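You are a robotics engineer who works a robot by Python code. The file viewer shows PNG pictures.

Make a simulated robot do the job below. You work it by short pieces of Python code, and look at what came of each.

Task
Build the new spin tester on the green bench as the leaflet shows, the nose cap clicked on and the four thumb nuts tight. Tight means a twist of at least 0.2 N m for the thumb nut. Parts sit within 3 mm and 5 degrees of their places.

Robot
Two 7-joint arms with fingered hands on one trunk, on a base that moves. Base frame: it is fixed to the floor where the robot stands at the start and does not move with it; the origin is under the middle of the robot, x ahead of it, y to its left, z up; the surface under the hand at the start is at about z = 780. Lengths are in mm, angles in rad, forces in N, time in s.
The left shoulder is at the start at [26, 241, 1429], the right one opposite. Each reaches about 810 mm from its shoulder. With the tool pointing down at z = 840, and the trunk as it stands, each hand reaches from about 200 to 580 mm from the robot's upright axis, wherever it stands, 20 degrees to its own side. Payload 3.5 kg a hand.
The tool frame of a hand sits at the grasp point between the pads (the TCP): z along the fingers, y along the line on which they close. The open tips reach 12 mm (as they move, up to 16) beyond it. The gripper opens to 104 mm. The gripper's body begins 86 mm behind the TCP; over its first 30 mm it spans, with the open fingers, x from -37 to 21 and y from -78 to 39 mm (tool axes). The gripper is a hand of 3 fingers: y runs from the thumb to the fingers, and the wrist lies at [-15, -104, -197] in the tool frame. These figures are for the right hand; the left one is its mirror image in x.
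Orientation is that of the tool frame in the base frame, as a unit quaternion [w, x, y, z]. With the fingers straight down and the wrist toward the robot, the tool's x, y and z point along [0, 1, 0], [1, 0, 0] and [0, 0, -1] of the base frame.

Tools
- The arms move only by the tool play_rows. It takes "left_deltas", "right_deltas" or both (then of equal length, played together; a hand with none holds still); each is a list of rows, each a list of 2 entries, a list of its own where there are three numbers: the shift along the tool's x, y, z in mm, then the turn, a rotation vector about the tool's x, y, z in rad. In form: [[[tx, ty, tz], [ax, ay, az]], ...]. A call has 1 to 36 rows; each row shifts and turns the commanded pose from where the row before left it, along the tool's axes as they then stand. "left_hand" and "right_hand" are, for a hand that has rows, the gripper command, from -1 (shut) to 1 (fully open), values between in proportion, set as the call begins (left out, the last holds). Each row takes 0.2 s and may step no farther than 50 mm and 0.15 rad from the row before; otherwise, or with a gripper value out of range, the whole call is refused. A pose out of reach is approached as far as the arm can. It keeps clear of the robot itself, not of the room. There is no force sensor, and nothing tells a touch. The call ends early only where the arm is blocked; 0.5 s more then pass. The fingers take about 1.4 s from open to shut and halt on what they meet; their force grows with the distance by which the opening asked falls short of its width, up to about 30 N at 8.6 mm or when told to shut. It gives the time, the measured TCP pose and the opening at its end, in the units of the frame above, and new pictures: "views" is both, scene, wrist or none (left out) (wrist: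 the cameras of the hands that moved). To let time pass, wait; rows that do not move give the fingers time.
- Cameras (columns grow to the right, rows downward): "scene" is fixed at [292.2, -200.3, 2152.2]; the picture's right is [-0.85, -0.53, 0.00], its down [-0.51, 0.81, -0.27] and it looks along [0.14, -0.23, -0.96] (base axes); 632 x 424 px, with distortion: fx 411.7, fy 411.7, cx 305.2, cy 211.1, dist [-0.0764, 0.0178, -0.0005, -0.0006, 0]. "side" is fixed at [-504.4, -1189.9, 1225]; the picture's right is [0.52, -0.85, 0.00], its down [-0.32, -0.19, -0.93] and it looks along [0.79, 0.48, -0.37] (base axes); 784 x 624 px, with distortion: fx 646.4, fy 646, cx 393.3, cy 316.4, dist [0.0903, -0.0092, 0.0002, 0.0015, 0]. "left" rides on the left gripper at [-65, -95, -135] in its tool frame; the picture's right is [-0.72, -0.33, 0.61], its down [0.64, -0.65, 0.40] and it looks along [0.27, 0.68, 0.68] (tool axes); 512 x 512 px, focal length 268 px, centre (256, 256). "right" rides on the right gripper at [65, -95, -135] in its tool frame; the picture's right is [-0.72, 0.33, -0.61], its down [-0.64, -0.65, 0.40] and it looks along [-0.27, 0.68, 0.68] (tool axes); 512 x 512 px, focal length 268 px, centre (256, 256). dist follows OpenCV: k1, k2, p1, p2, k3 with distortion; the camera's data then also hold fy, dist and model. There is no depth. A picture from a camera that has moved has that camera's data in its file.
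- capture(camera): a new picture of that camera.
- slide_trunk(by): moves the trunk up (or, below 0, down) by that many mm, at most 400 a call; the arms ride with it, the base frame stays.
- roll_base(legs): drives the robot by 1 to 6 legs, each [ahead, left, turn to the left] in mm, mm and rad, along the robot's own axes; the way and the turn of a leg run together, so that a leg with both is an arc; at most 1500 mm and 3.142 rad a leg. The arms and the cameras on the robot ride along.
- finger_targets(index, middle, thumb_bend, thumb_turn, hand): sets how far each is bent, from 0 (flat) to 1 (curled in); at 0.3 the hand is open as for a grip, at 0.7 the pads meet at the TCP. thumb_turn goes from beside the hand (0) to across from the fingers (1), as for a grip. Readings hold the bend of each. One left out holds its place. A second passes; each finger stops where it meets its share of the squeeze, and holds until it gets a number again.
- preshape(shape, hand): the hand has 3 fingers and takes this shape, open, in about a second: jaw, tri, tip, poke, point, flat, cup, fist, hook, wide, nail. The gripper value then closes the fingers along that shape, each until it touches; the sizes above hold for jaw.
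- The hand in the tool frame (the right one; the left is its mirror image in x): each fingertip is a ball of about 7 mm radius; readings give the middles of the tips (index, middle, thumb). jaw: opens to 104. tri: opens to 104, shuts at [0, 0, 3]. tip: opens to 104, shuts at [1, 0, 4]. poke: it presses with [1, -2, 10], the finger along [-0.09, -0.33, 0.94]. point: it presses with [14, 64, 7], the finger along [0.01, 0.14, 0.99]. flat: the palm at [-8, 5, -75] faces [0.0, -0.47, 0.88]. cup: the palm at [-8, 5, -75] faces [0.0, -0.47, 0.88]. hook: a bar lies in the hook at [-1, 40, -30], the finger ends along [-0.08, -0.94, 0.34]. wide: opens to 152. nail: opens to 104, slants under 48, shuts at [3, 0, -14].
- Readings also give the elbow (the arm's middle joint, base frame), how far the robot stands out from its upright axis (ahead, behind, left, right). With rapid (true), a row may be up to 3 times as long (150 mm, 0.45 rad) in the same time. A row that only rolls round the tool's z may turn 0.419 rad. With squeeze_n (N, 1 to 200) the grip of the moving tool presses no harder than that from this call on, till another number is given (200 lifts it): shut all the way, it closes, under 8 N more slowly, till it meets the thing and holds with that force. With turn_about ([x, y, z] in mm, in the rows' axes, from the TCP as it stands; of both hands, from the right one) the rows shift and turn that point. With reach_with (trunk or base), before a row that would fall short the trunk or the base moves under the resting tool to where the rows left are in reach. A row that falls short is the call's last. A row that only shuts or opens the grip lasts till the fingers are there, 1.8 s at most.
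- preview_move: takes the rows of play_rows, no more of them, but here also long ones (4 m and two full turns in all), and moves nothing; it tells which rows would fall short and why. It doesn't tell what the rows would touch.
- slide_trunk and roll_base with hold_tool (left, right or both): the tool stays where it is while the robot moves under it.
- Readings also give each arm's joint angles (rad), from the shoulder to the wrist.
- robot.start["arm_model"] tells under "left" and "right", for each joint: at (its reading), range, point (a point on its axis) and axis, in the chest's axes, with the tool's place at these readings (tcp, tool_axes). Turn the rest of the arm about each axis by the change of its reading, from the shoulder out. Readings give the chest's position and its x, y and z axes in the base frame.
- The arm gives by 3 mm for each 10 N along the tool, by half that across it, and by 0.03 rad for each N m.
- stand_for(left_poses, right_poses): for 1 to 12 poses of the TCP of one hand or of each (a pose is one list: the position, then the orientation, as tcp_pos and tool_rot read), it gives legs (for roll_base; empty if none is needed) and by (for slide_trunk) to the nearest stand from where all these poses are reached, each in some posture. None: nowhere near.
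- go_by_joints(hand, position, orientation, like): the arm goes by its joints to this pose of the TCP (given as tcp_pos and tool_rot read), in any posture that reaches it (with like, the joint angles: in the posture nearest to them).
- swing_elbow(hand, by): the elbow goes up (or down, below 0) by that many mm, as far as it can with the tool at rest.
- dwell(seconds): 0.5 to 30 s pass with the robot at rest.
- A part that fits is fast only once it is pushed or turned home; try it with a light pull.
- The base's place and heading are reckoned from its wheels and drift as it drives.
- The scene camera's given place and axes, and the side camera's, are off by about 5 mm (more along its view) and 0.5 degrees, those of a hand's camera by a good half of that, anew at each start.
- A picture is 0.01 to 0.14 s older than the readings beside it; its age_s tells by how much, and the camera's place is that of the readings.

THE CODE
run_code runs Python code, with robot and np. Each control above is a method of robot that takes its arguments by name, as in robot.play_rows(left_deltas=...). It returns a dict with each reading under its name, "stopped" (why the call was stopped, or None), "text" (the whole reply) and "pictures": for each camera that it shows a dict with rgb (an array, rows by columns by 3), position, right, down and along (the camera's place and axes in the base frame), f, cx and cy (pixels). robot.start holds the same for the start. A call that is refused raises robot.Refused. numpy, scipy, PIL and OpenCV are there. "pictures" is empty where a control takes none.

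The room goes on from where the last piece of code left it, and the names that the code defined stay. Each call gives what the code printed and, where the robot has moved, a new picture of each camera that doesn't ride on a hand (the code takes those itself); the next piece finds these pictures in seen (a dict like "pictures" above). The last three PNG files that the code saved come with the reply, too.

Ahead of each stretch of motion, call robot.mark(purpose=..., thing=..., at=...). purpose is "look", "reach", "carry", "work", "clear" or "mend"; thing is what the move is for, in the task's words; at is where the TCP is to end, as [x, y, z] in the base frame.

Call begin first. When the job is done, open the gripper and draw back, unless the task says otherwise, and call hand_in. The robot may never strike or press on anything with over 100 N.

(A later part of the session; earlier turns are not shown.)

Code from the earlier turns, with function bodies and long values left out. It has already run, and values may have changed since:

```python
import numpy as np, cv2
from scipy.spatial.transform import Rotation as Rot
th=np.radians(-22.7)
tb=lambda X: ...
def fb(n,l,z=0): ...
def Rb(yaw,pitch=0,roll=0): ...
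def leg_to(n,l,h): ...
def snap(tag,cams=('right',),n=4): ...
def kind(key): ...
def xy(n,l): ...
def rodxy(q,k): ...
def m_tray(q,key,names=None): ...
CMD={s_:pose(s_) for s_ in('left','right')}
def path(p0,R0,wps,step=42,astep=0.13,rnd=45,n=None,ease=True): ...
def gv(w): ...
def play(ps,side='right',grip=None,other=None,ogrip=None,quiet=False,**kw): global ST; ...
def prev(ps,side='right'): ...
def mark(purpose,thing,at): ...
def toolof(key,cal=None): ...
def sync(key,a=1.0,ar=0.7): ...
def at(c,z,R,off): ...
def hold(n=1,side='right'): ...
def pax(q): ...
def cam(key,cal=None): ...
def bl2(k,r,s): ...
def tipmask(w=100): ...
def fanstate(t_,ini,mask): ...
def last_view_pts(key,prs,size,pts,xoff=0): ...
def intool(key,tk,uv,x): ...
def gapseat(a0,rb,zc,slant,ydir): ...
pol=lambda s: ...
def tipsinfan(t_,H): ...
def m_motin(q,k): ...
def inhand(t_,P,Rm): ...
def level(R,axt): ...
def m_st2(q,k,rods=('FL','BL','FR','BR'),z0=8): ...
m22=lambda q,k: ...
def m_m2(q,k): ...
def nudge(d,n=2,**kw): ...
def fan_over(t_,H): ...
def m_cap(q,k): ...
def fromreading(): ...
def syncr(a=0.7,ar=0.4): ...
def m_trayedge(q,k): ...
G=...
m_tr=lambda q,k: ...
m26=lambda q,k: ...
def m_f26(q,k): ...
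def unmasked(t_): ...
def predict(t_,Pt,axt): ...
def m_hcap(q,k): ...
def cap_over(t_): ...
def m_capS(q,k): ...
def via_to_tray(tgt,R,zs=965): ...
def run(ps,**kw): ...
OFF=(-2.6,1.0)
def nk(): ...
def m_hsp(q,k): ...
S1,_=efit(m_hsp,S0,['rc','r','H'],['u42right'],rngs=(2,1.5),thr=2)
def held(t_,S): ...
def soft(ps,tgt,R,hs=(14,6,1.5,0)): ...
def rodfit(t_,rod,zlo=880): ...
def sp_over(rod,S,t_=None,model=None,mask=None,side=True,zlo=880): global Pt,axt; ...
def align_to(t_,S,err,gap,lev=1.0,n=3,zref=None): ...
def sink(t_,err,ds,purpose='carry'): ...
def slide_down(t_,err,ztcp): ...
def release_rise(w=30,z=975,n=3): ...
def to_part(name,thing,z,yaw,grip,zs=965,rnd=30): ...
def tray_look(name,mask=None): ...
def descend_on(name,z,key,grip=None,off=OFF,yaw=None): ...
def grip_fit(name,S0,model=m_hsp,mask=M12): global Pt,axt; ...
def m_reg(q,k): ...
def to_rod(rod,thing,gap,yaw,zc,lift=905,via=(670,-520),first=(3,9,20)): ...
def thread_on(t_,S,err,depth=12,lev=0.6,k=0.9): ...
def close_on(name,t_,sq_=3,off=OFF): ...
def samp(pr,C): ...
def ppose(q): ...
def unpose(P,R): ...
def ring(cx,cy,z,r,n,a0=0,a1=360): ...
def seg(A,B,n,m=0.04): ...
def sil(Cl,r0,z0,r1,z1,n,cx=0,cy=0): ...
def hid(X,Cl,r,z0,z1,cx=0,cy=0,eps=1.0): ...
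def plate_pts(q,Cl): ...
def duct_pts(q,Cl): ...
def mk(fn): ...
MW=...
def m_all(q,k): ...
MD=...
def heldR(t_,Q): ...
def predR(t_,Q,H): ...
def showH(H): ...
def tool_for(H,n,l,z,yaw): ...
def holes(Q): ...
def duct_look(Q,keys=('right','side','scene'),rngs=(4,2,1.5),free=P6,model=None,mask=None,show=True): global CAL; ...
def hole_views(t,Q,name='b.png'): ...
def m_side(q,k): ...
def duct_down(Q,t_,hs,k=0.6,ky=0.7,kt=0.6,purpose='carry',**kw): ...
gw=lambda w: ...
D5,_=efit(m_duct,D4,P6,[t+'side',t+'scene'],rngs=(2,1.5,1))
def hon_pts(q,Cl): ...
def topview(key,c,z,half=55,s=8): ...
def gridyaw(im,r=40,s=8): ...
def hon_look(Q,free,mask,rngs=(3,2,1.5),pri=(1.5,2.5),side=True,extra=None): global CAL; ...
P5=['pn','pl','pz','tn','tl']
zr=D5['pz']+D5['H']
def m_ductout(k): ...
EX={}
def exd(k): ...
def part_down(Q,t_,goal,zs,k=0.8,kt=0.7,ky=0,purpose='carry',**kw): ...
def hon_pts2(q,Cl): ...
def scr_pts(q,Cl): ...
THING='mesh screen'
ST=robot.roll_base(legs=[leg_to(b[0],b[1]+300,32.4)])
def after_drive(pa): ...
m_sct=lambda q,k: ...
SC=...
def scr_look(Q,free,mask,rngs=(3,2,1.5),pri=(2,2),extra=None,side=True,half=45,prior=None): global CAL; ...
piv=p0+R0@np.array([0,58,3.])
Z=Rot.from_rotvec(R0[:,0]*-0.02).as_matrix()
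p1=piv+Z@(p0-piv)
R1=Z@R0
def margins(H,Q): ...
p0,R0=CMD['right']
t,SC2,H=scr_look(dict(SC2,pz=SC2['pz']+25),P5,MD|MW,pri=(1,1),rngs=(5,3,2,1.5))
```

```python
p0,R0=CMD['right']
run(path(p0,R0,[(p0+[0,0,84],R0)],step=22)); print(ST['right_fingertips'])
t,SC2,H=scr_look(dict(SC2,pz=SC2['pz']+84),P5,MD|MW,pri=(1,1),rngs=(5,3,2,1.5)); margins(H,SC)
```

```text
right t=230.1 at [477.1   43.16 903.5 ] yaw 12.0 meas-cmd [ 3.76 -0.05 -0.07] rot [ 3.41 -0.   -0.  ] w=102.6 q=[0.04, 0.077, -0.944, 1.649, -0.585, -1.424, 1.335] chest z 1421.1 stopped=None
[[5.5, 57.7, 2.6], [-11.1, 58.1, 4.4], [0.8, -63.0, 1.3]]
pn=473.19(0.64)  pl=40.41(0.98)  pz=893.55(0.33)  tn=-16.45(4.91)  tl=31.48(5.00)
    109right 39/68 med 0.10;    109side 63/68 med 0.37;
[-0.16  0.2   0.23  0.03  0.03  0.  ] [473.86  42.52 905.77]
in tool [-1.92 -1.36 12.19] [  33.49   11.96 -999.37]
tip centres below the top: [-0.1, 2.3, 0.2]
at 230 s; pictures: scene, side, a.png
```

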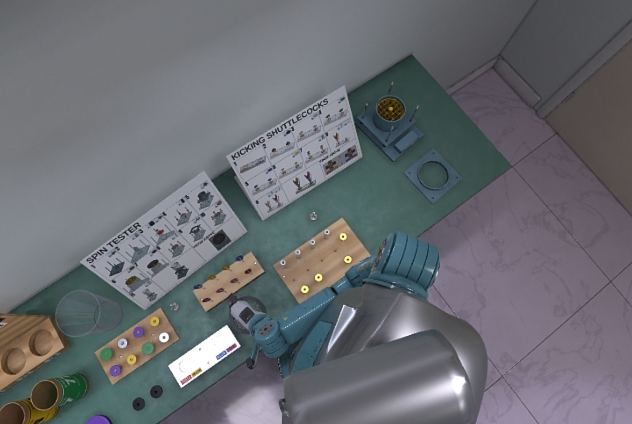

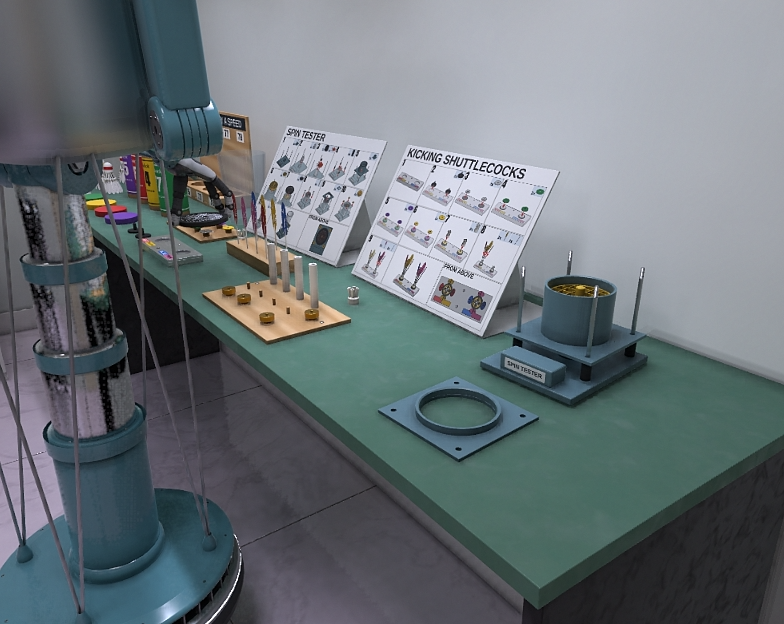

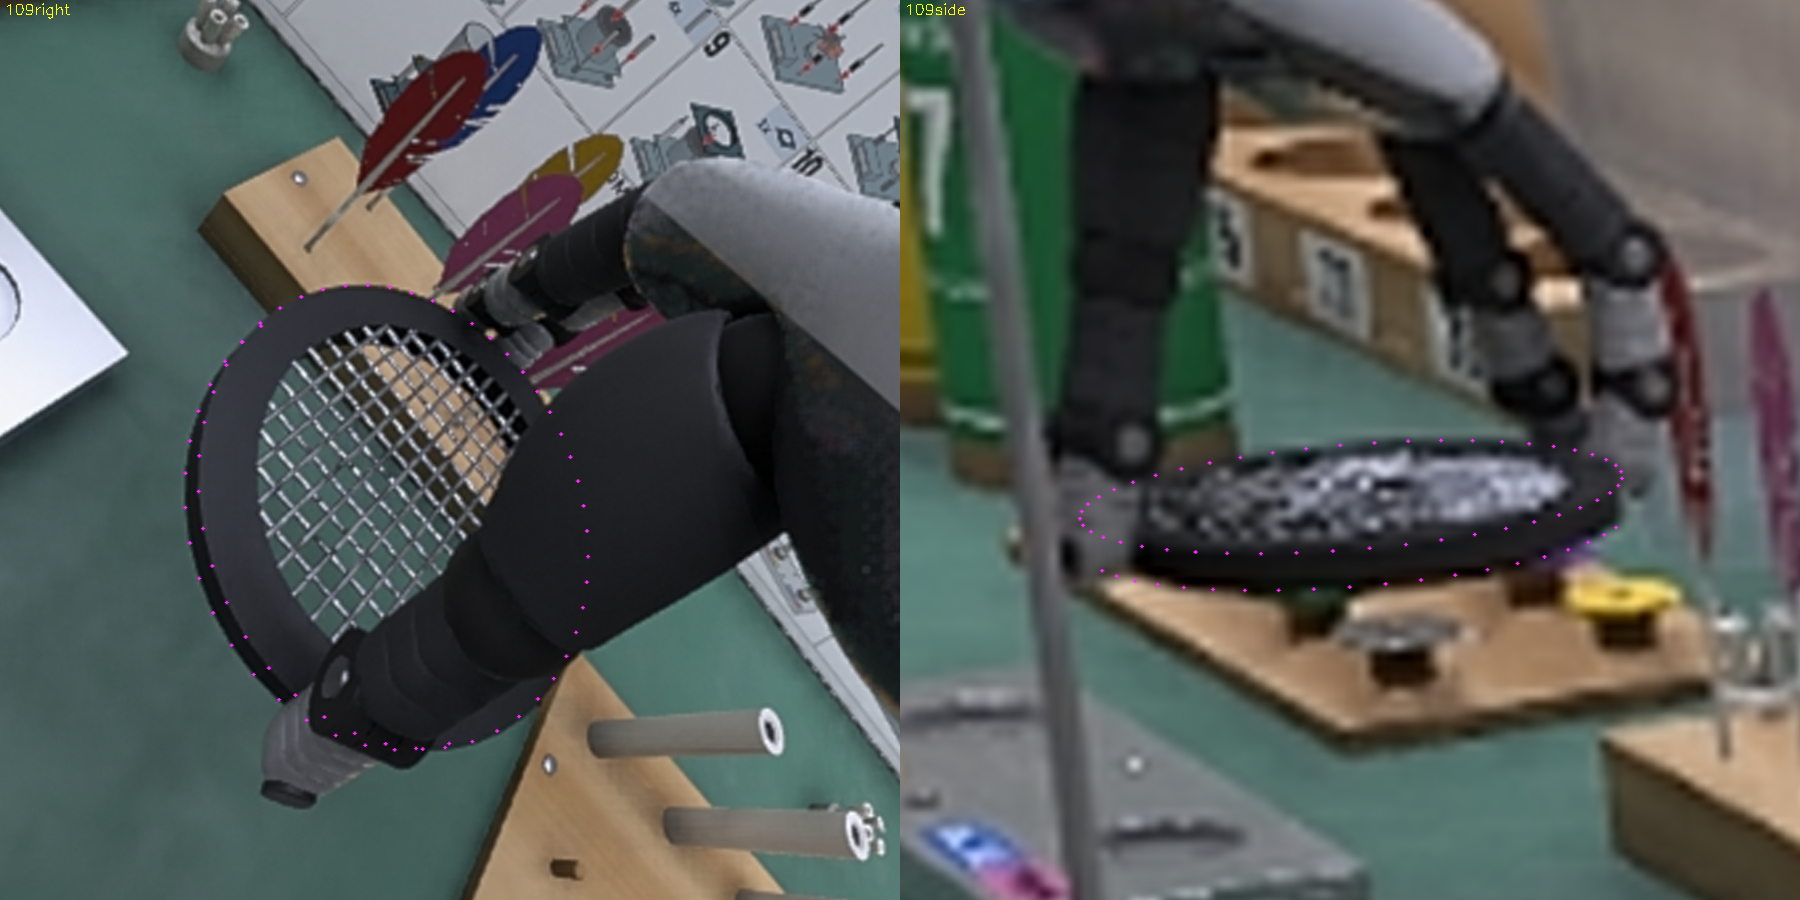

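```python
CMD['right']=(toolof(t+'right')[0],CMD['right'][1])
BASE1=np.array(ST['robot x, y, heading'])
ST=robot.roll_base(legs=[leg_to(184,-395,32.4)]); print(ST['stopped'],ST['robot x, y, heading'])
after_drive(None); print(ST['right_fingertips'])
t_=nk(); snap(t_,('right',),1); SC2=predR(t_,SC2,H)
t,SC2,H=scr_look(SC2,P5,MD|MW,pri=(2.5,4),rngs=(4,3,2,1.5),extra=lambda k:m_tray(G,k,['w1','n1','n2'])+m_trayedge(G,k)); margins(H,SC)
```

```text
None [18.6, -442.0, 0.173]
right t=232.5 at [ 478.16 -260.23  902.4 ] yaw 12.7 meas-cmd [ 4.19  0.69 -3.37] rot [3.26 0.   0.8 ] w=102.6 q=[0.042, 0.077, -0.944, 1.648, -0.585, -1.424, 1.335] chest z 1420.9 stopped=None
[[5.5, 57.7, 2.6], [-11.1, 58.1, 4.4], [0.8, -63.0, 1.3]]
pn=475.18(0.30)  pl=-262.60(0.22)  pz=893.59(0.22)  tn=-19.55(4.03)  tl=30.81(4.05)
    111right 187/256 med 0.15;    111side 64/68 med 0.33;
[-1.55 -0.66 -1.35 -1.    1.27  4.6 ] [ 475.63 -260.48  906.1 ]
in tool [-1.92 -1.16 12.5 ] [  31.06    7.86 -999.49]
tip centres below the top: [-0.1, 2.2, -0.3]
at 232 s; pictures: scene, side, a.png
```

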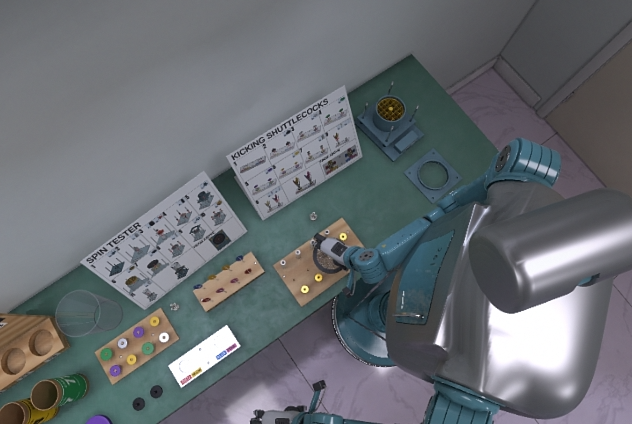

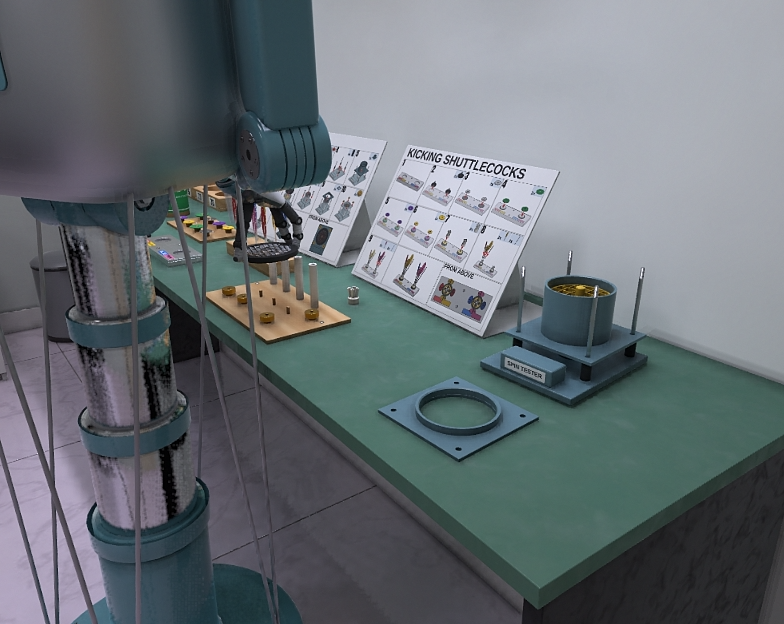

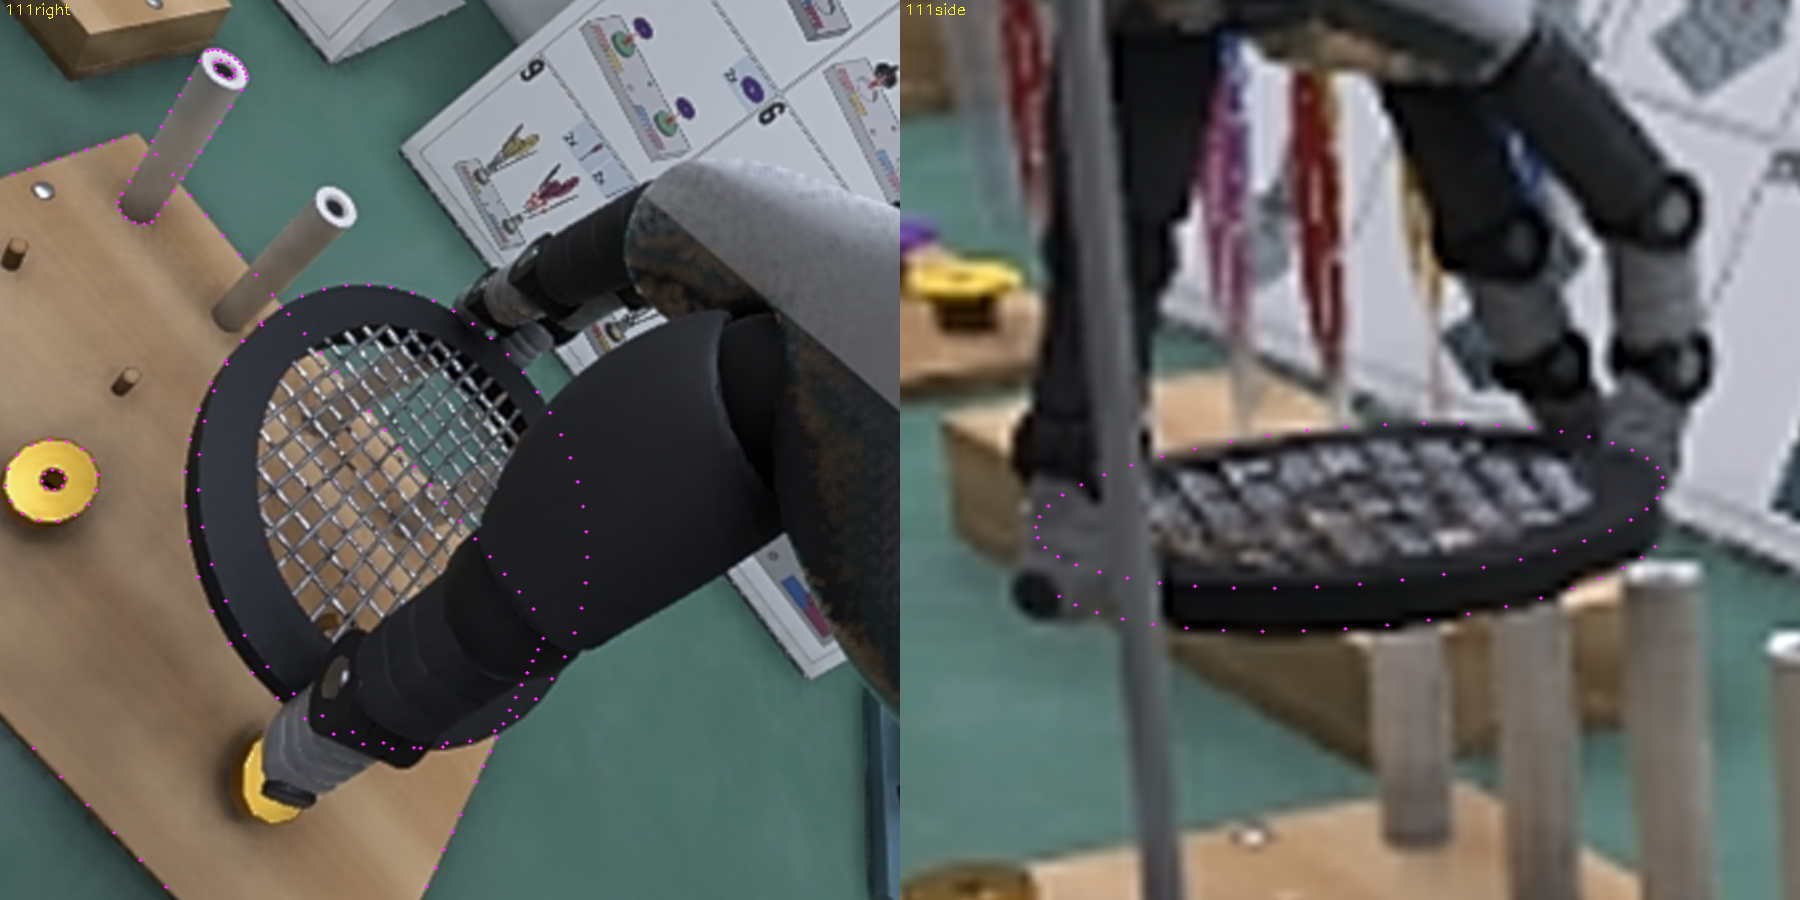

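```python
sync(t+'right',0.8,0.6); p0,R0=CMD['right']
ts,Rs=tool_for(H,D5['pn'],D5['pl'],zr+5.5,G['syaw']); print(tb(ts),np.degrees(np.arctan2(Rs[1,1],Rs[0,1])-th))
ps=soft(path(p0,R0,[(fb(505,-345,935),None),(fb(610,-560,975),Rb(17)),(np.r_[ts[:2],975],Rs),(ts+[0,0,20],Rs)],step=40,rnd=25),ts,Rs,(10,4,1,0))
for p,R in ps: c=p+R@H[0]; print((np.linalg.norm(c[:2]-rodxy(G,'FL'))-58).round(),(c[2]-938).round(),end=' | ')
run(ps); print(ST['right_fingertips'])
def m_ductout2(k):
    P,Rp=ppose(D5); Cl=Rp.T@(cam(k)['position']-P); A,B,h=duct_pts(D5,Cl)
    X=np.concatenate([a[0] for a in A[:4]]); T=np.concatenate([a[1] for a in A[:4]]); v=~hid(X,Cl,58,4,100)
    X=np.r_[X[v],B[2][0]]; T=np.r_[T[v],B[2][1]]
    return [('p',X@Rp.T+P,T@Rp.T)]+[('s',*rodxy(G,r),G['rr'],845,G['rz']-20) for r in('FL','FR')]+[('s',*rodxy(G,'BL'),G['rr'],850,G['rz']-20)]+[('c',*rodxy(G,r),G['rz'],G['rtr'],(100,260),8) for r in('FL','FR','BL')]
def exd2(k):
    if (2,k) not in EX: EX[2,k]=m_ductout2(k)
    return EX[2,k]
t_=nk(); snap(t_,('right',),1); SC2=predR(t_,SC2,H)
t,SC2,H=scr_look(SC2,P5,MD|MW,pri=(2,3),rngs=(4,3,2,1.5),extra=exd2,half=60); margins(H,SC); print('to go',D5['pn']-SC2['pn'],D5['pl']-SC2['pl'],'gap',SC2['pz']-zr)
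```

```text
[ 757.44 -723.32  926.32] 21.029977121286173
388.0 -39.0 | 353.0 -27.0 | 318.0 -17.0 | 282.0 -10.0 | 245.0 -4.0 | 209.0 3.0 | 172.0 9.0 | 136.0 15.0 | 100.0 21.0 | 63.0 24.0 | 27.0 24.0 | -10.0 24.0 | -42.0 24.0 | -28.0 24.0 | 8.0 24.0 | 26.0 9.0 | 26.0 -4.0 | 26.0 -14.0 | 26.0 -20.0 | 26.0 -23.0 | 26.0 -24.0 | right t=237.1 at [ 759.98 -724.55  922.4 ] yaw 20.9 meas-cmd [ 2.53 -1.23 -3.92] rot [-0.58 -1.9  -2.12] w=102.7 q=[-0.112, 1.379, -0.775, 1.372, -0.143, -0.037, 1.758] chest z 1420.9 stopped=None
[[5.5, 57.7, 2.6], [-11.1, 58.1, 4.4], [0.8, -63.0, 1.3]]
pn=757.16(0.19)  pl=-725.79(0.14)  pz=913.99(0.18)  tn=7.27(3.19)  tl=5.80(3.72)
    113right 156/222 med 0.15;    113side 67/68 med 0.18;
[ 1.12 -0.24  1.32 -2.39  3.45  2.89] [ 757.89 -723.4   925.65]
in tool [-2.29 -1.6  11.59] [  30.78   13.6  -999.43]
tip centres below the top: [0.4, 2.7, 0.9]
to go -0.165127143824634 0.6579687705943797 gap 5.736174160377004
at 237 s; pictures: scene, side, a.png
```

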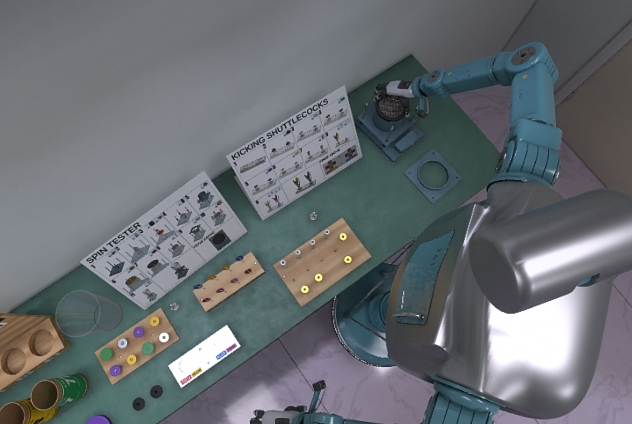

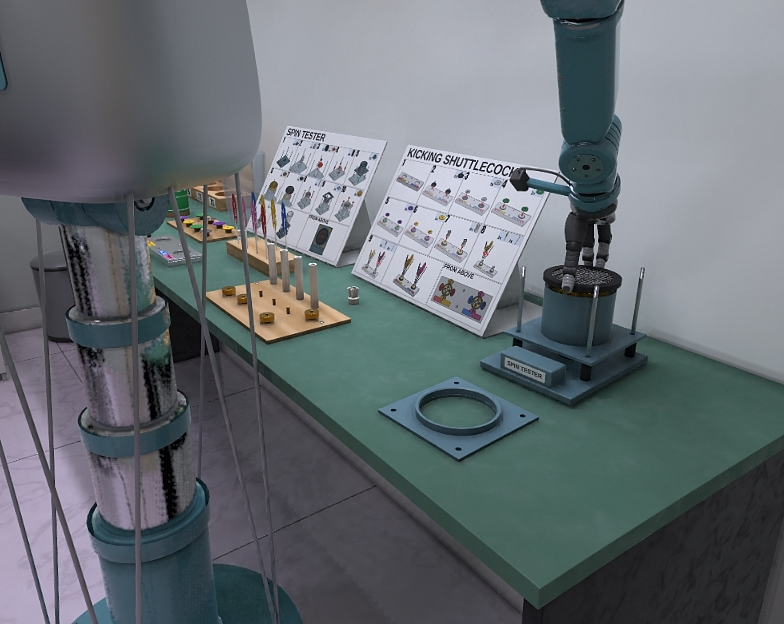

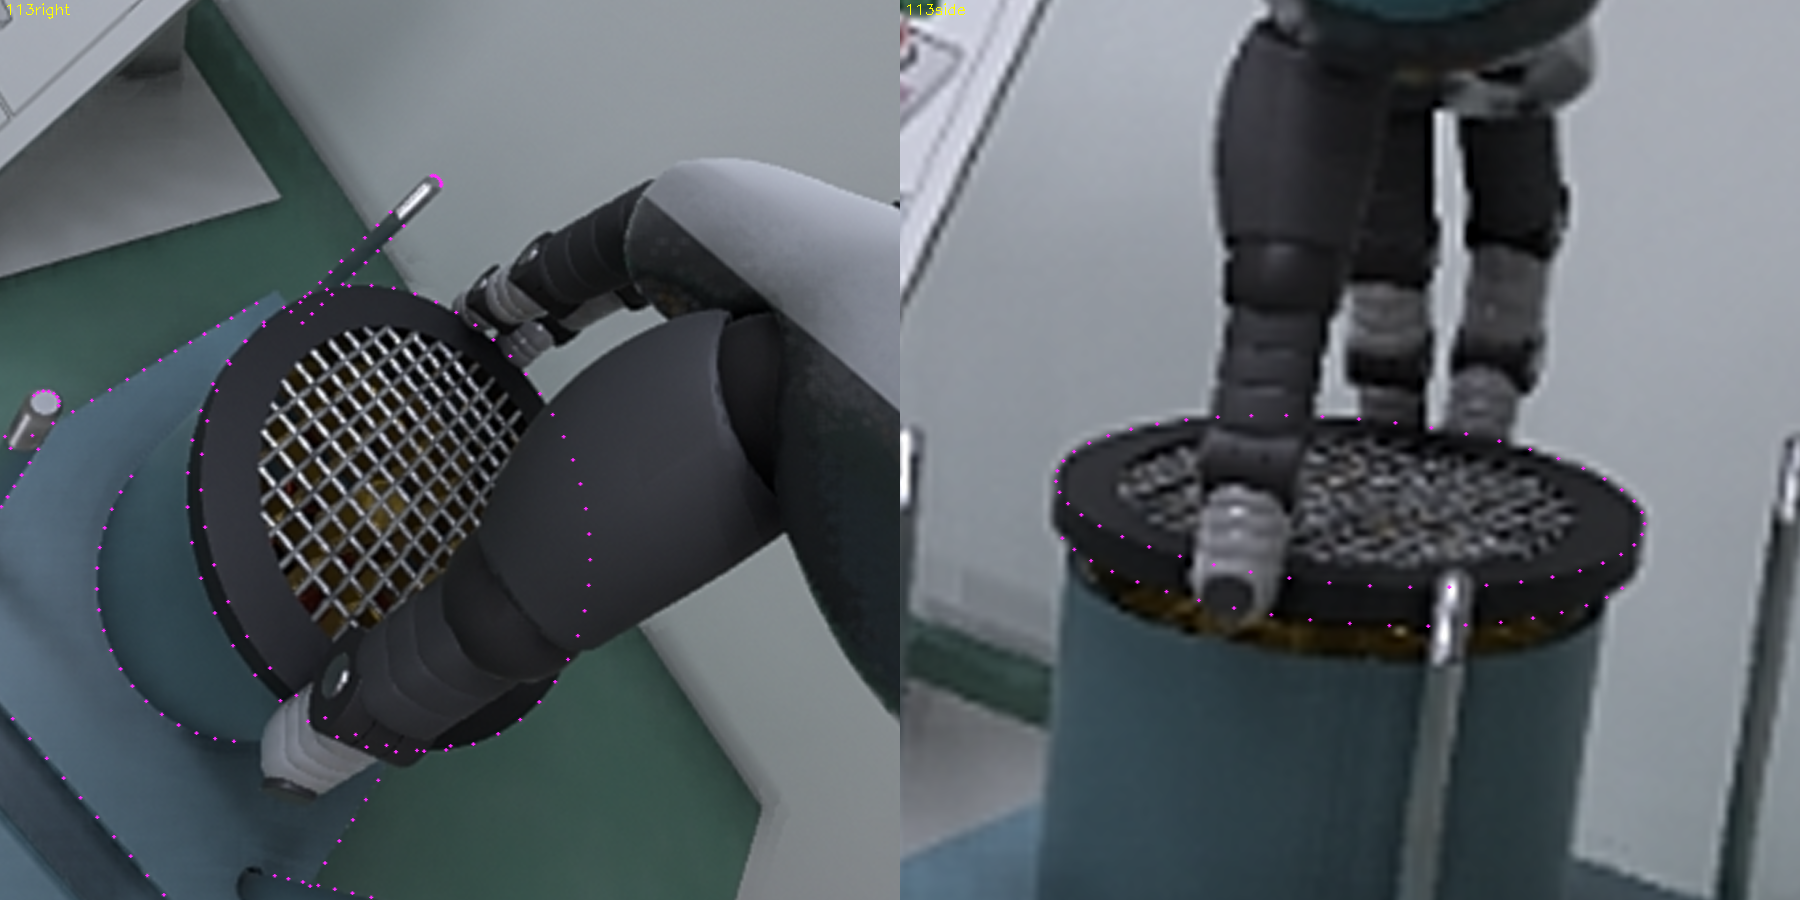

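```python
SC2=part_down(SC2,t,(D5['pn'],D5['pl']),zr+np.array([3.5,1,-1,-2.5,-3.6]))
t,SC2,H=scr_look(SC2,P5,MD|MW,pri=(2,3),rngs=(3,2,1.5),extra=exd2,half=60); print('to go',D5['pn']-SC2['pn'],D5['pl']-SC2['pl'],'gap',SC2['pz']-zr)
```

```text
right t=238.3 at [ 760.78 -723.88  914.4 ] yaw 20.9 meas-cmd [ 3.08 -0.96 -1.92] rot [ 6.72 -1.77 -5.2 ] w=103.1 q=[-0.117, 1.339, -0.75, 1.333, -0.161, -0.021, 1.744] chest z 1421.0 stopped=None
[[5.4, 59.3, 2.8], [-11.1, 58.1, 4.4], [0.8, -63.0, 1.3]]
pn=757.99(0.18)  pl=-724.64(0.13)  pz=905.73(0.17)  tn=2.07(3.12)  tl=1.01(3.44)
    114right 158/221 med 0.17;    114side 67/68 med 0.10;
[-0.19  0.36  0.97  0.01  2.58  2.86] [ 758.68 -722.29  916.73]
in tool [-2.31 -1.62 10.91] [  34.21   14.72 -999.31]
to go -0.994429242634169 -0.4965592205022631 gap -2.5276236856672085
at 238 s; pictures: scene, side, a.png
```

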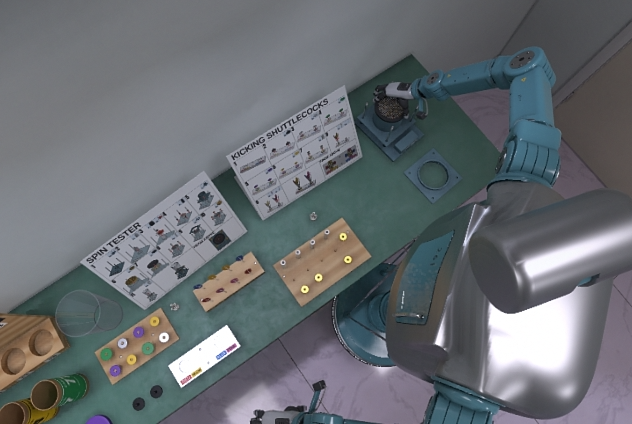

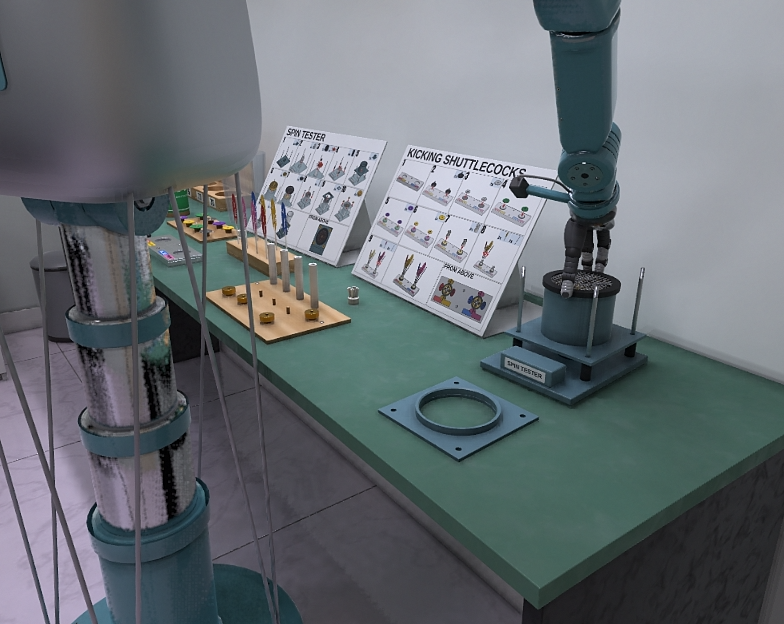

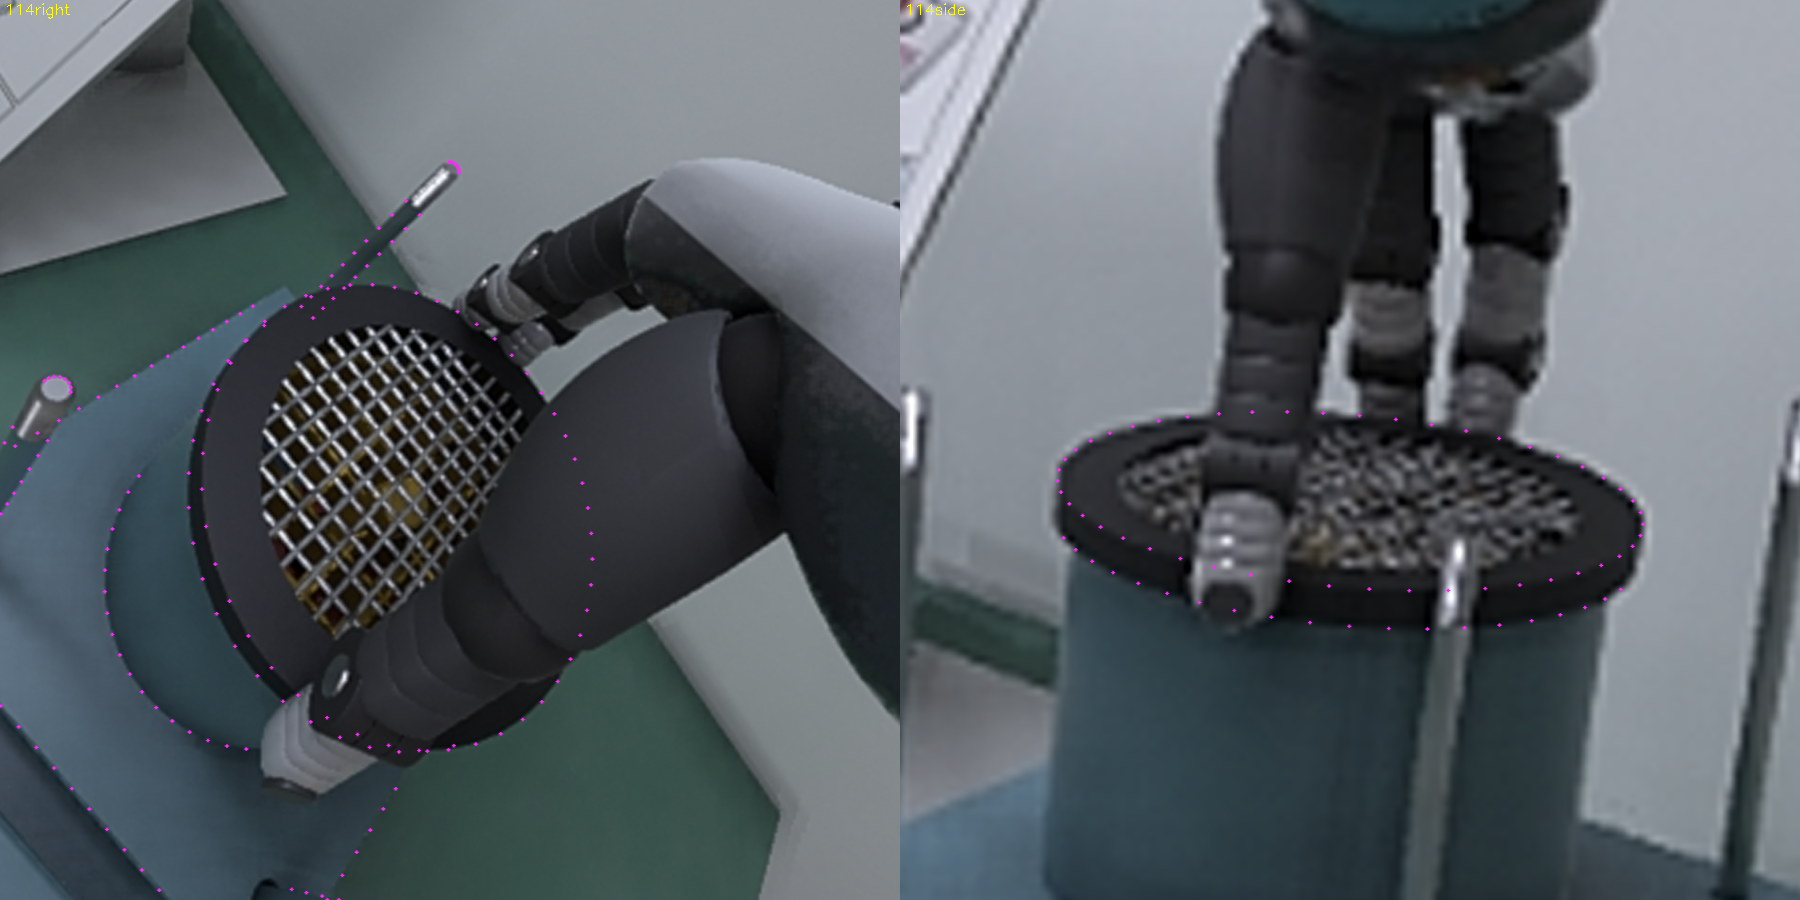

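```python
sync(t+'right',0.7,0.7); p0,R0=CMD['right']; mark('clear',THING,np.r_[p0[:2],975])
play(hold(1),grip=gw(122)); print(ST['right_fingertips'])
t,SC3,_=scr_look(SC2,P5,MD|MW,pri=(2,3),rngs=(3,2,1.5),extra=exd2,half=60); print('off',D5['pn']-SC3['pn'],D5['pl']-SC3['pl'],'gap',SC3['pz']-zr)
def path_to_part(name,z,yaw,start=None,zs=975,via=(640,-520)):
    R=Rb(yaw); tgt=at(xy(G[name+'n'],G[name+'l']),z,R,OFF); p0,R0=start or CMD['right']
    w=[(np.r_[p0[:2],max(zs+12,p0[2])],R0),(fb(*via,zs-5),Rb(min(yaw,28))),(np.r_[(tgt+fb(15,-40))[:2],max(z+35,920)],R),(tgt+[0,0,14],R)]
    return soft(path(p0,R0,w,step=46,rnd=28),tgt,R,(6,1.5,0))
for nm,yaw in(('w4',35),('w3',40),('w2',45),('w1',55)):
    ps=path_to_part(nm,892,yaw); print(nm,len(ps),prev(ps+[(ps[-1][0]-[0,0,22],ps[-1][1])]).split('\n')[0])
```

```text
right t=239.6 at [ 759.19 -724.22  912.2 ] yaw 20.9 meas-cmd [ 0.81 -1.74 -4.41] rot [ 3.69 -1.82 -5.34] w=123.7 q=[-0.117, 1.335, -0.752, 1.33, -0.162, -0.021, 1.742] chest z 1420.9 stopped=None
[[6.4, 68.1, -2.8], [-10.4, 68.1, -2.5], [0.3, -69.0, -2.7]]
pn=757.78(0.18)  pl=-724.70(0.14)  pz=905.65(0.17)  tn=2.24(2.88)  tl=0.68(3.47)
    115right 153/221 med 0.16;    115side 66/68 med 0.09;
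[ 0.77 -0.57  1.65 -0.74  1.11  3.64] [ 757.98 -722.55  915.36]
in tool [-2.25 -1.08  9.62] [  33.43   14.72 -999.33]
off -0.7837782583180797 -0.43605502298339616 gap -2.604550728232084
w4 17 every row is in reach
w3 18 every row is in reach
w2 19 every row is in reach
w1 20 every row is in reach
at 240 s; pictures: scene, side, a.png
```

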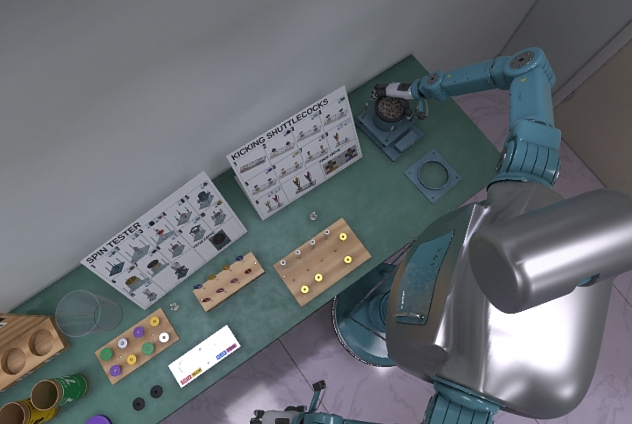

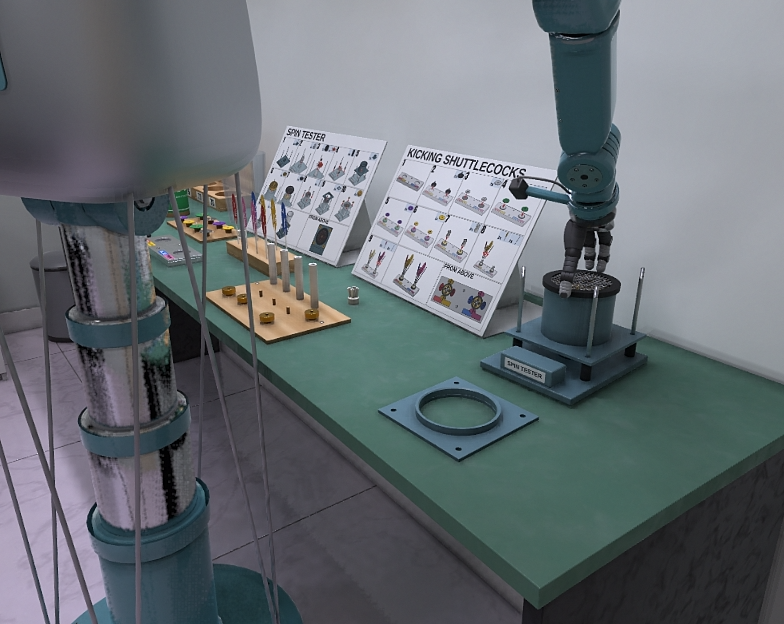

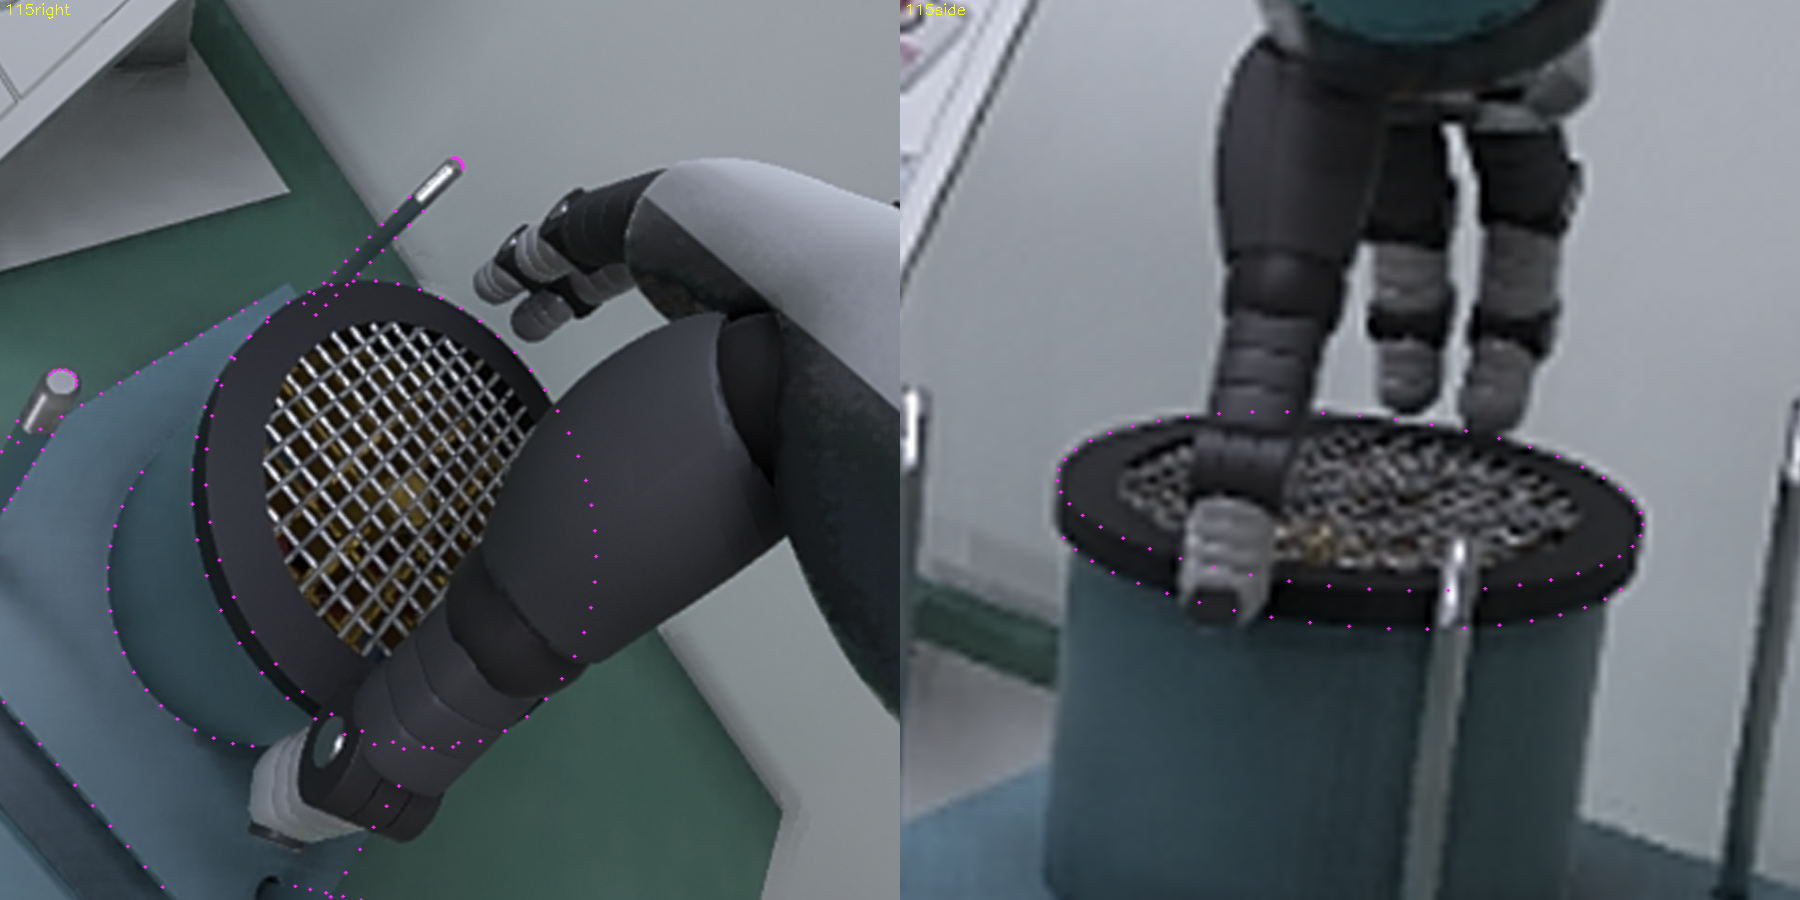

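```python
sync(t+'right',0.8,0.7); p0,R0=CMD['right']
run(path(p0,R0,[(np.r_[p0[:2],958],R0)],n=2,ease=False),quiet=True)
THING='white spacer'
ps=path_to_part('w4',892,38); mark('reach',THING,ps[-1][0]-[0,0,21]); run(ps,grip=gw(33))
t=tray_look('w4')
```

```text
right t=245.0 at [ 546.64 -298.25  887.8 ] yaw 37.5 meas-cmd [ 4.95  1.07 -4.2 ] rot [ 2.44  1.43 -8.85] w=33.7 q=[0.061, 0.346, -0.798, 1.73, -0.204, -1.044, 0.864] chest z 1420.8 stopped=None

    116right 288/368 med 0.26;
e [-0.75 -0.91 -1.36 -1.6  -0.13  3.57] tcp [ 542.35 -297.29  892.15]
part in tool [-3.79 -0.75  0.  ] tilt [   -1.32    -1.21 -1000.  ]
at 245 s; pictures: scene, side, a.png
```

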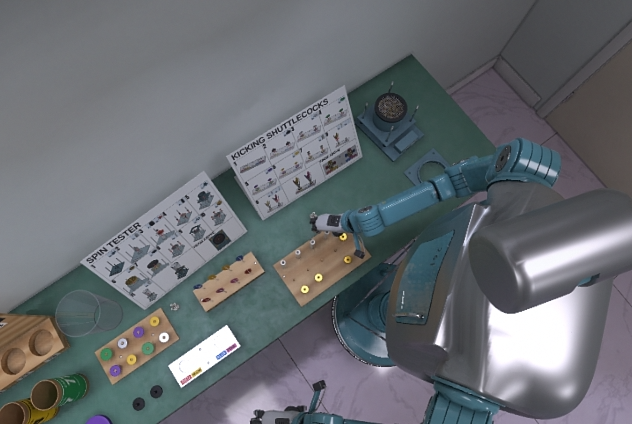

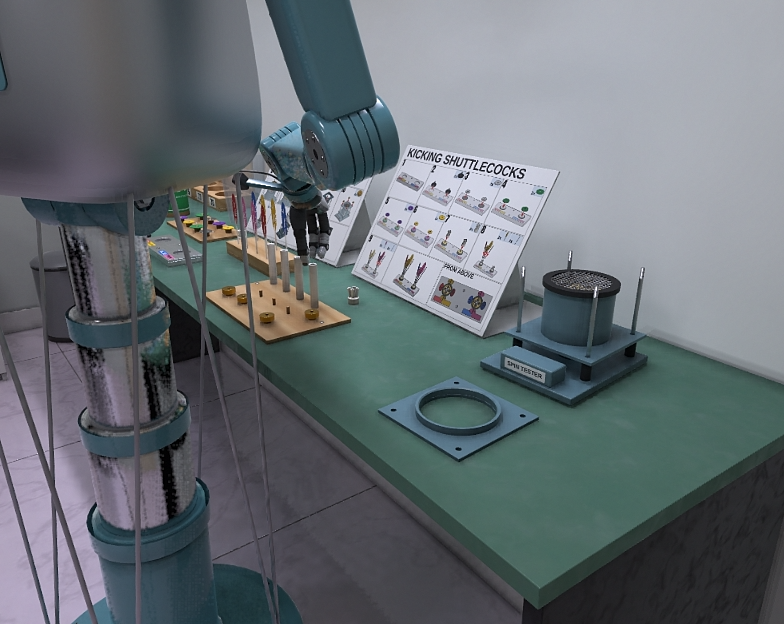

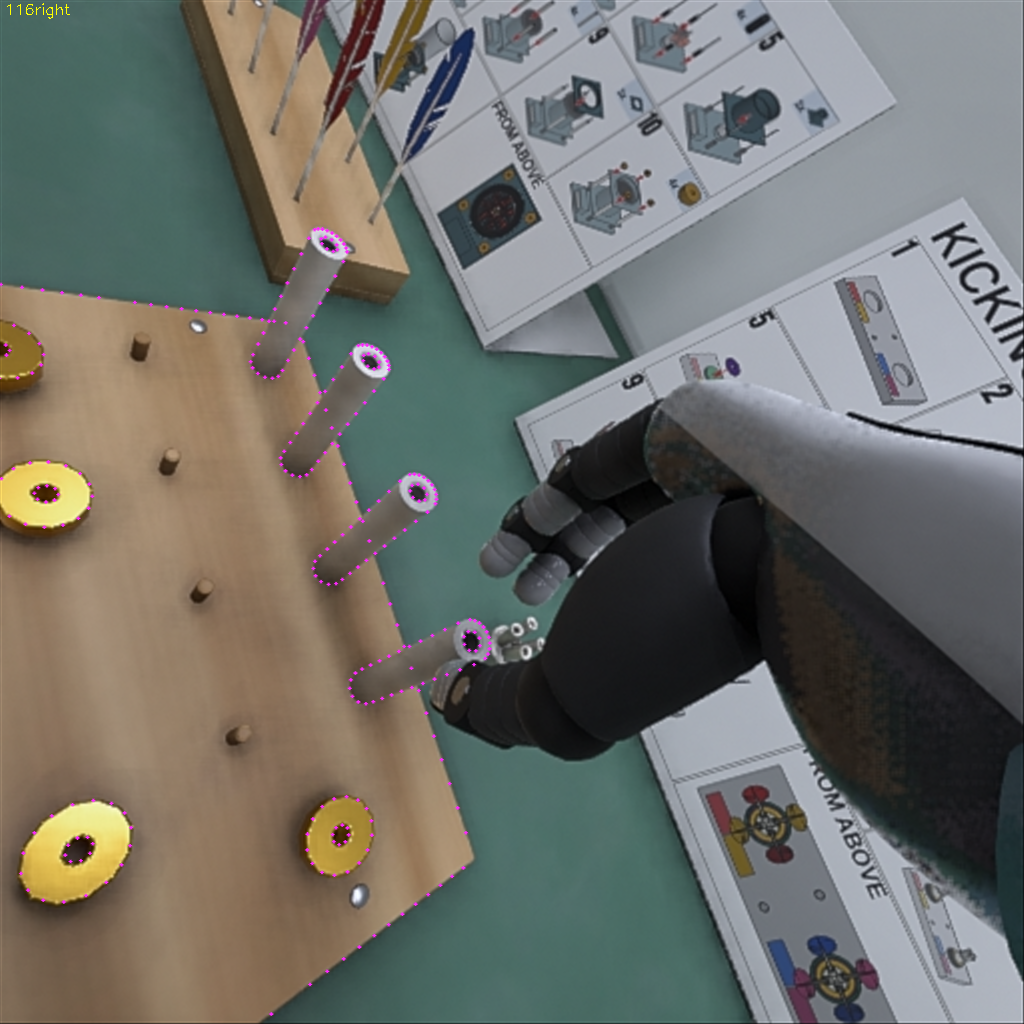

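```python
def close_on(name,t_,sq_=3,off=OFF):
    sync(t_+'right',1,0.7); p0,R0=CMD['right']; tgt=at(xy(G[name+'n'],G[name+'l']),p0[2],R0,off)
    d=tgt-p0
    if np.linalg.norm(d)>1.0: play([(p0+d*0.75,R0)]*6,grip=-1,squeeze_n=sq_)
    else: play(hold(1),grip=-1,squeeze_n=sq_)
    print(ST['right_fingertips'])
def pick(name,t,z,sq_=3,off=(-2.4,0.8)):
    descend_on(name,z,t+'right',off=off)
    t=tray_look(name)
    T,R=toolof(t+'right'); c=R.T@(np.r_[xy(G[name+'n'],G[name+'l']),T[2]]-T)
    assert np.linalg.norm(c[:2]-OFF)<3
    close_on(name,t,sq_,off)
pick('w4',t,870)
def m_hw(q,k):
    P,ax=pax(q); r=q['r']; H=q['H']
    if kind(k)=='side': return [('a',P+2*ax,P+32*ax,r),('a',P+34*ax,P+(H-20)*ax,r),('o',P,ax,r,(-60,60),8)]
    return [('o',P,ax,r,(-80,80),12),('a',P+3*ax,P+(H-45)*ax,r),('a',P+(H-43)*ax,P+(H-16)*ax,r,(-1,)),('o',P+H*ax,ax,r,(-195,-110),10),('o',P+(H-.3)*ax,ax,q['rc'],(-200,-40),10)]
SW=dict(S1,r=7.5,H=84.1,rc=3.45)
```

```text
117right 286/368 med 0.28;
e [-0.95  0.37 -1.07  0.9  -0.2   3.01] tcp [ 541.95 -299.28  871.58]
part in tool [-2.47  0.79 -0.  ] tilt [   -1.74    -0.52 -1000.  ]
right t=248.1 at [ 544.78 -299.25  868.4 ] yaw 37.5 meas-cmd [ 2.83  0.03 -3.18] rot [ 5.26  1.63 -3.98] w=6.9 q=[0.054, 0.332, -0.799, 1.653, -0.23, -0.974, 0.883] chest z 1420.8 stopped=None
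[[6.8, 5.7, 3.9], [-10.7, 9.4, 3.8], [0.5, -15.0, 2.8]]
at 248 s; pictures: scene, side, a.png
```

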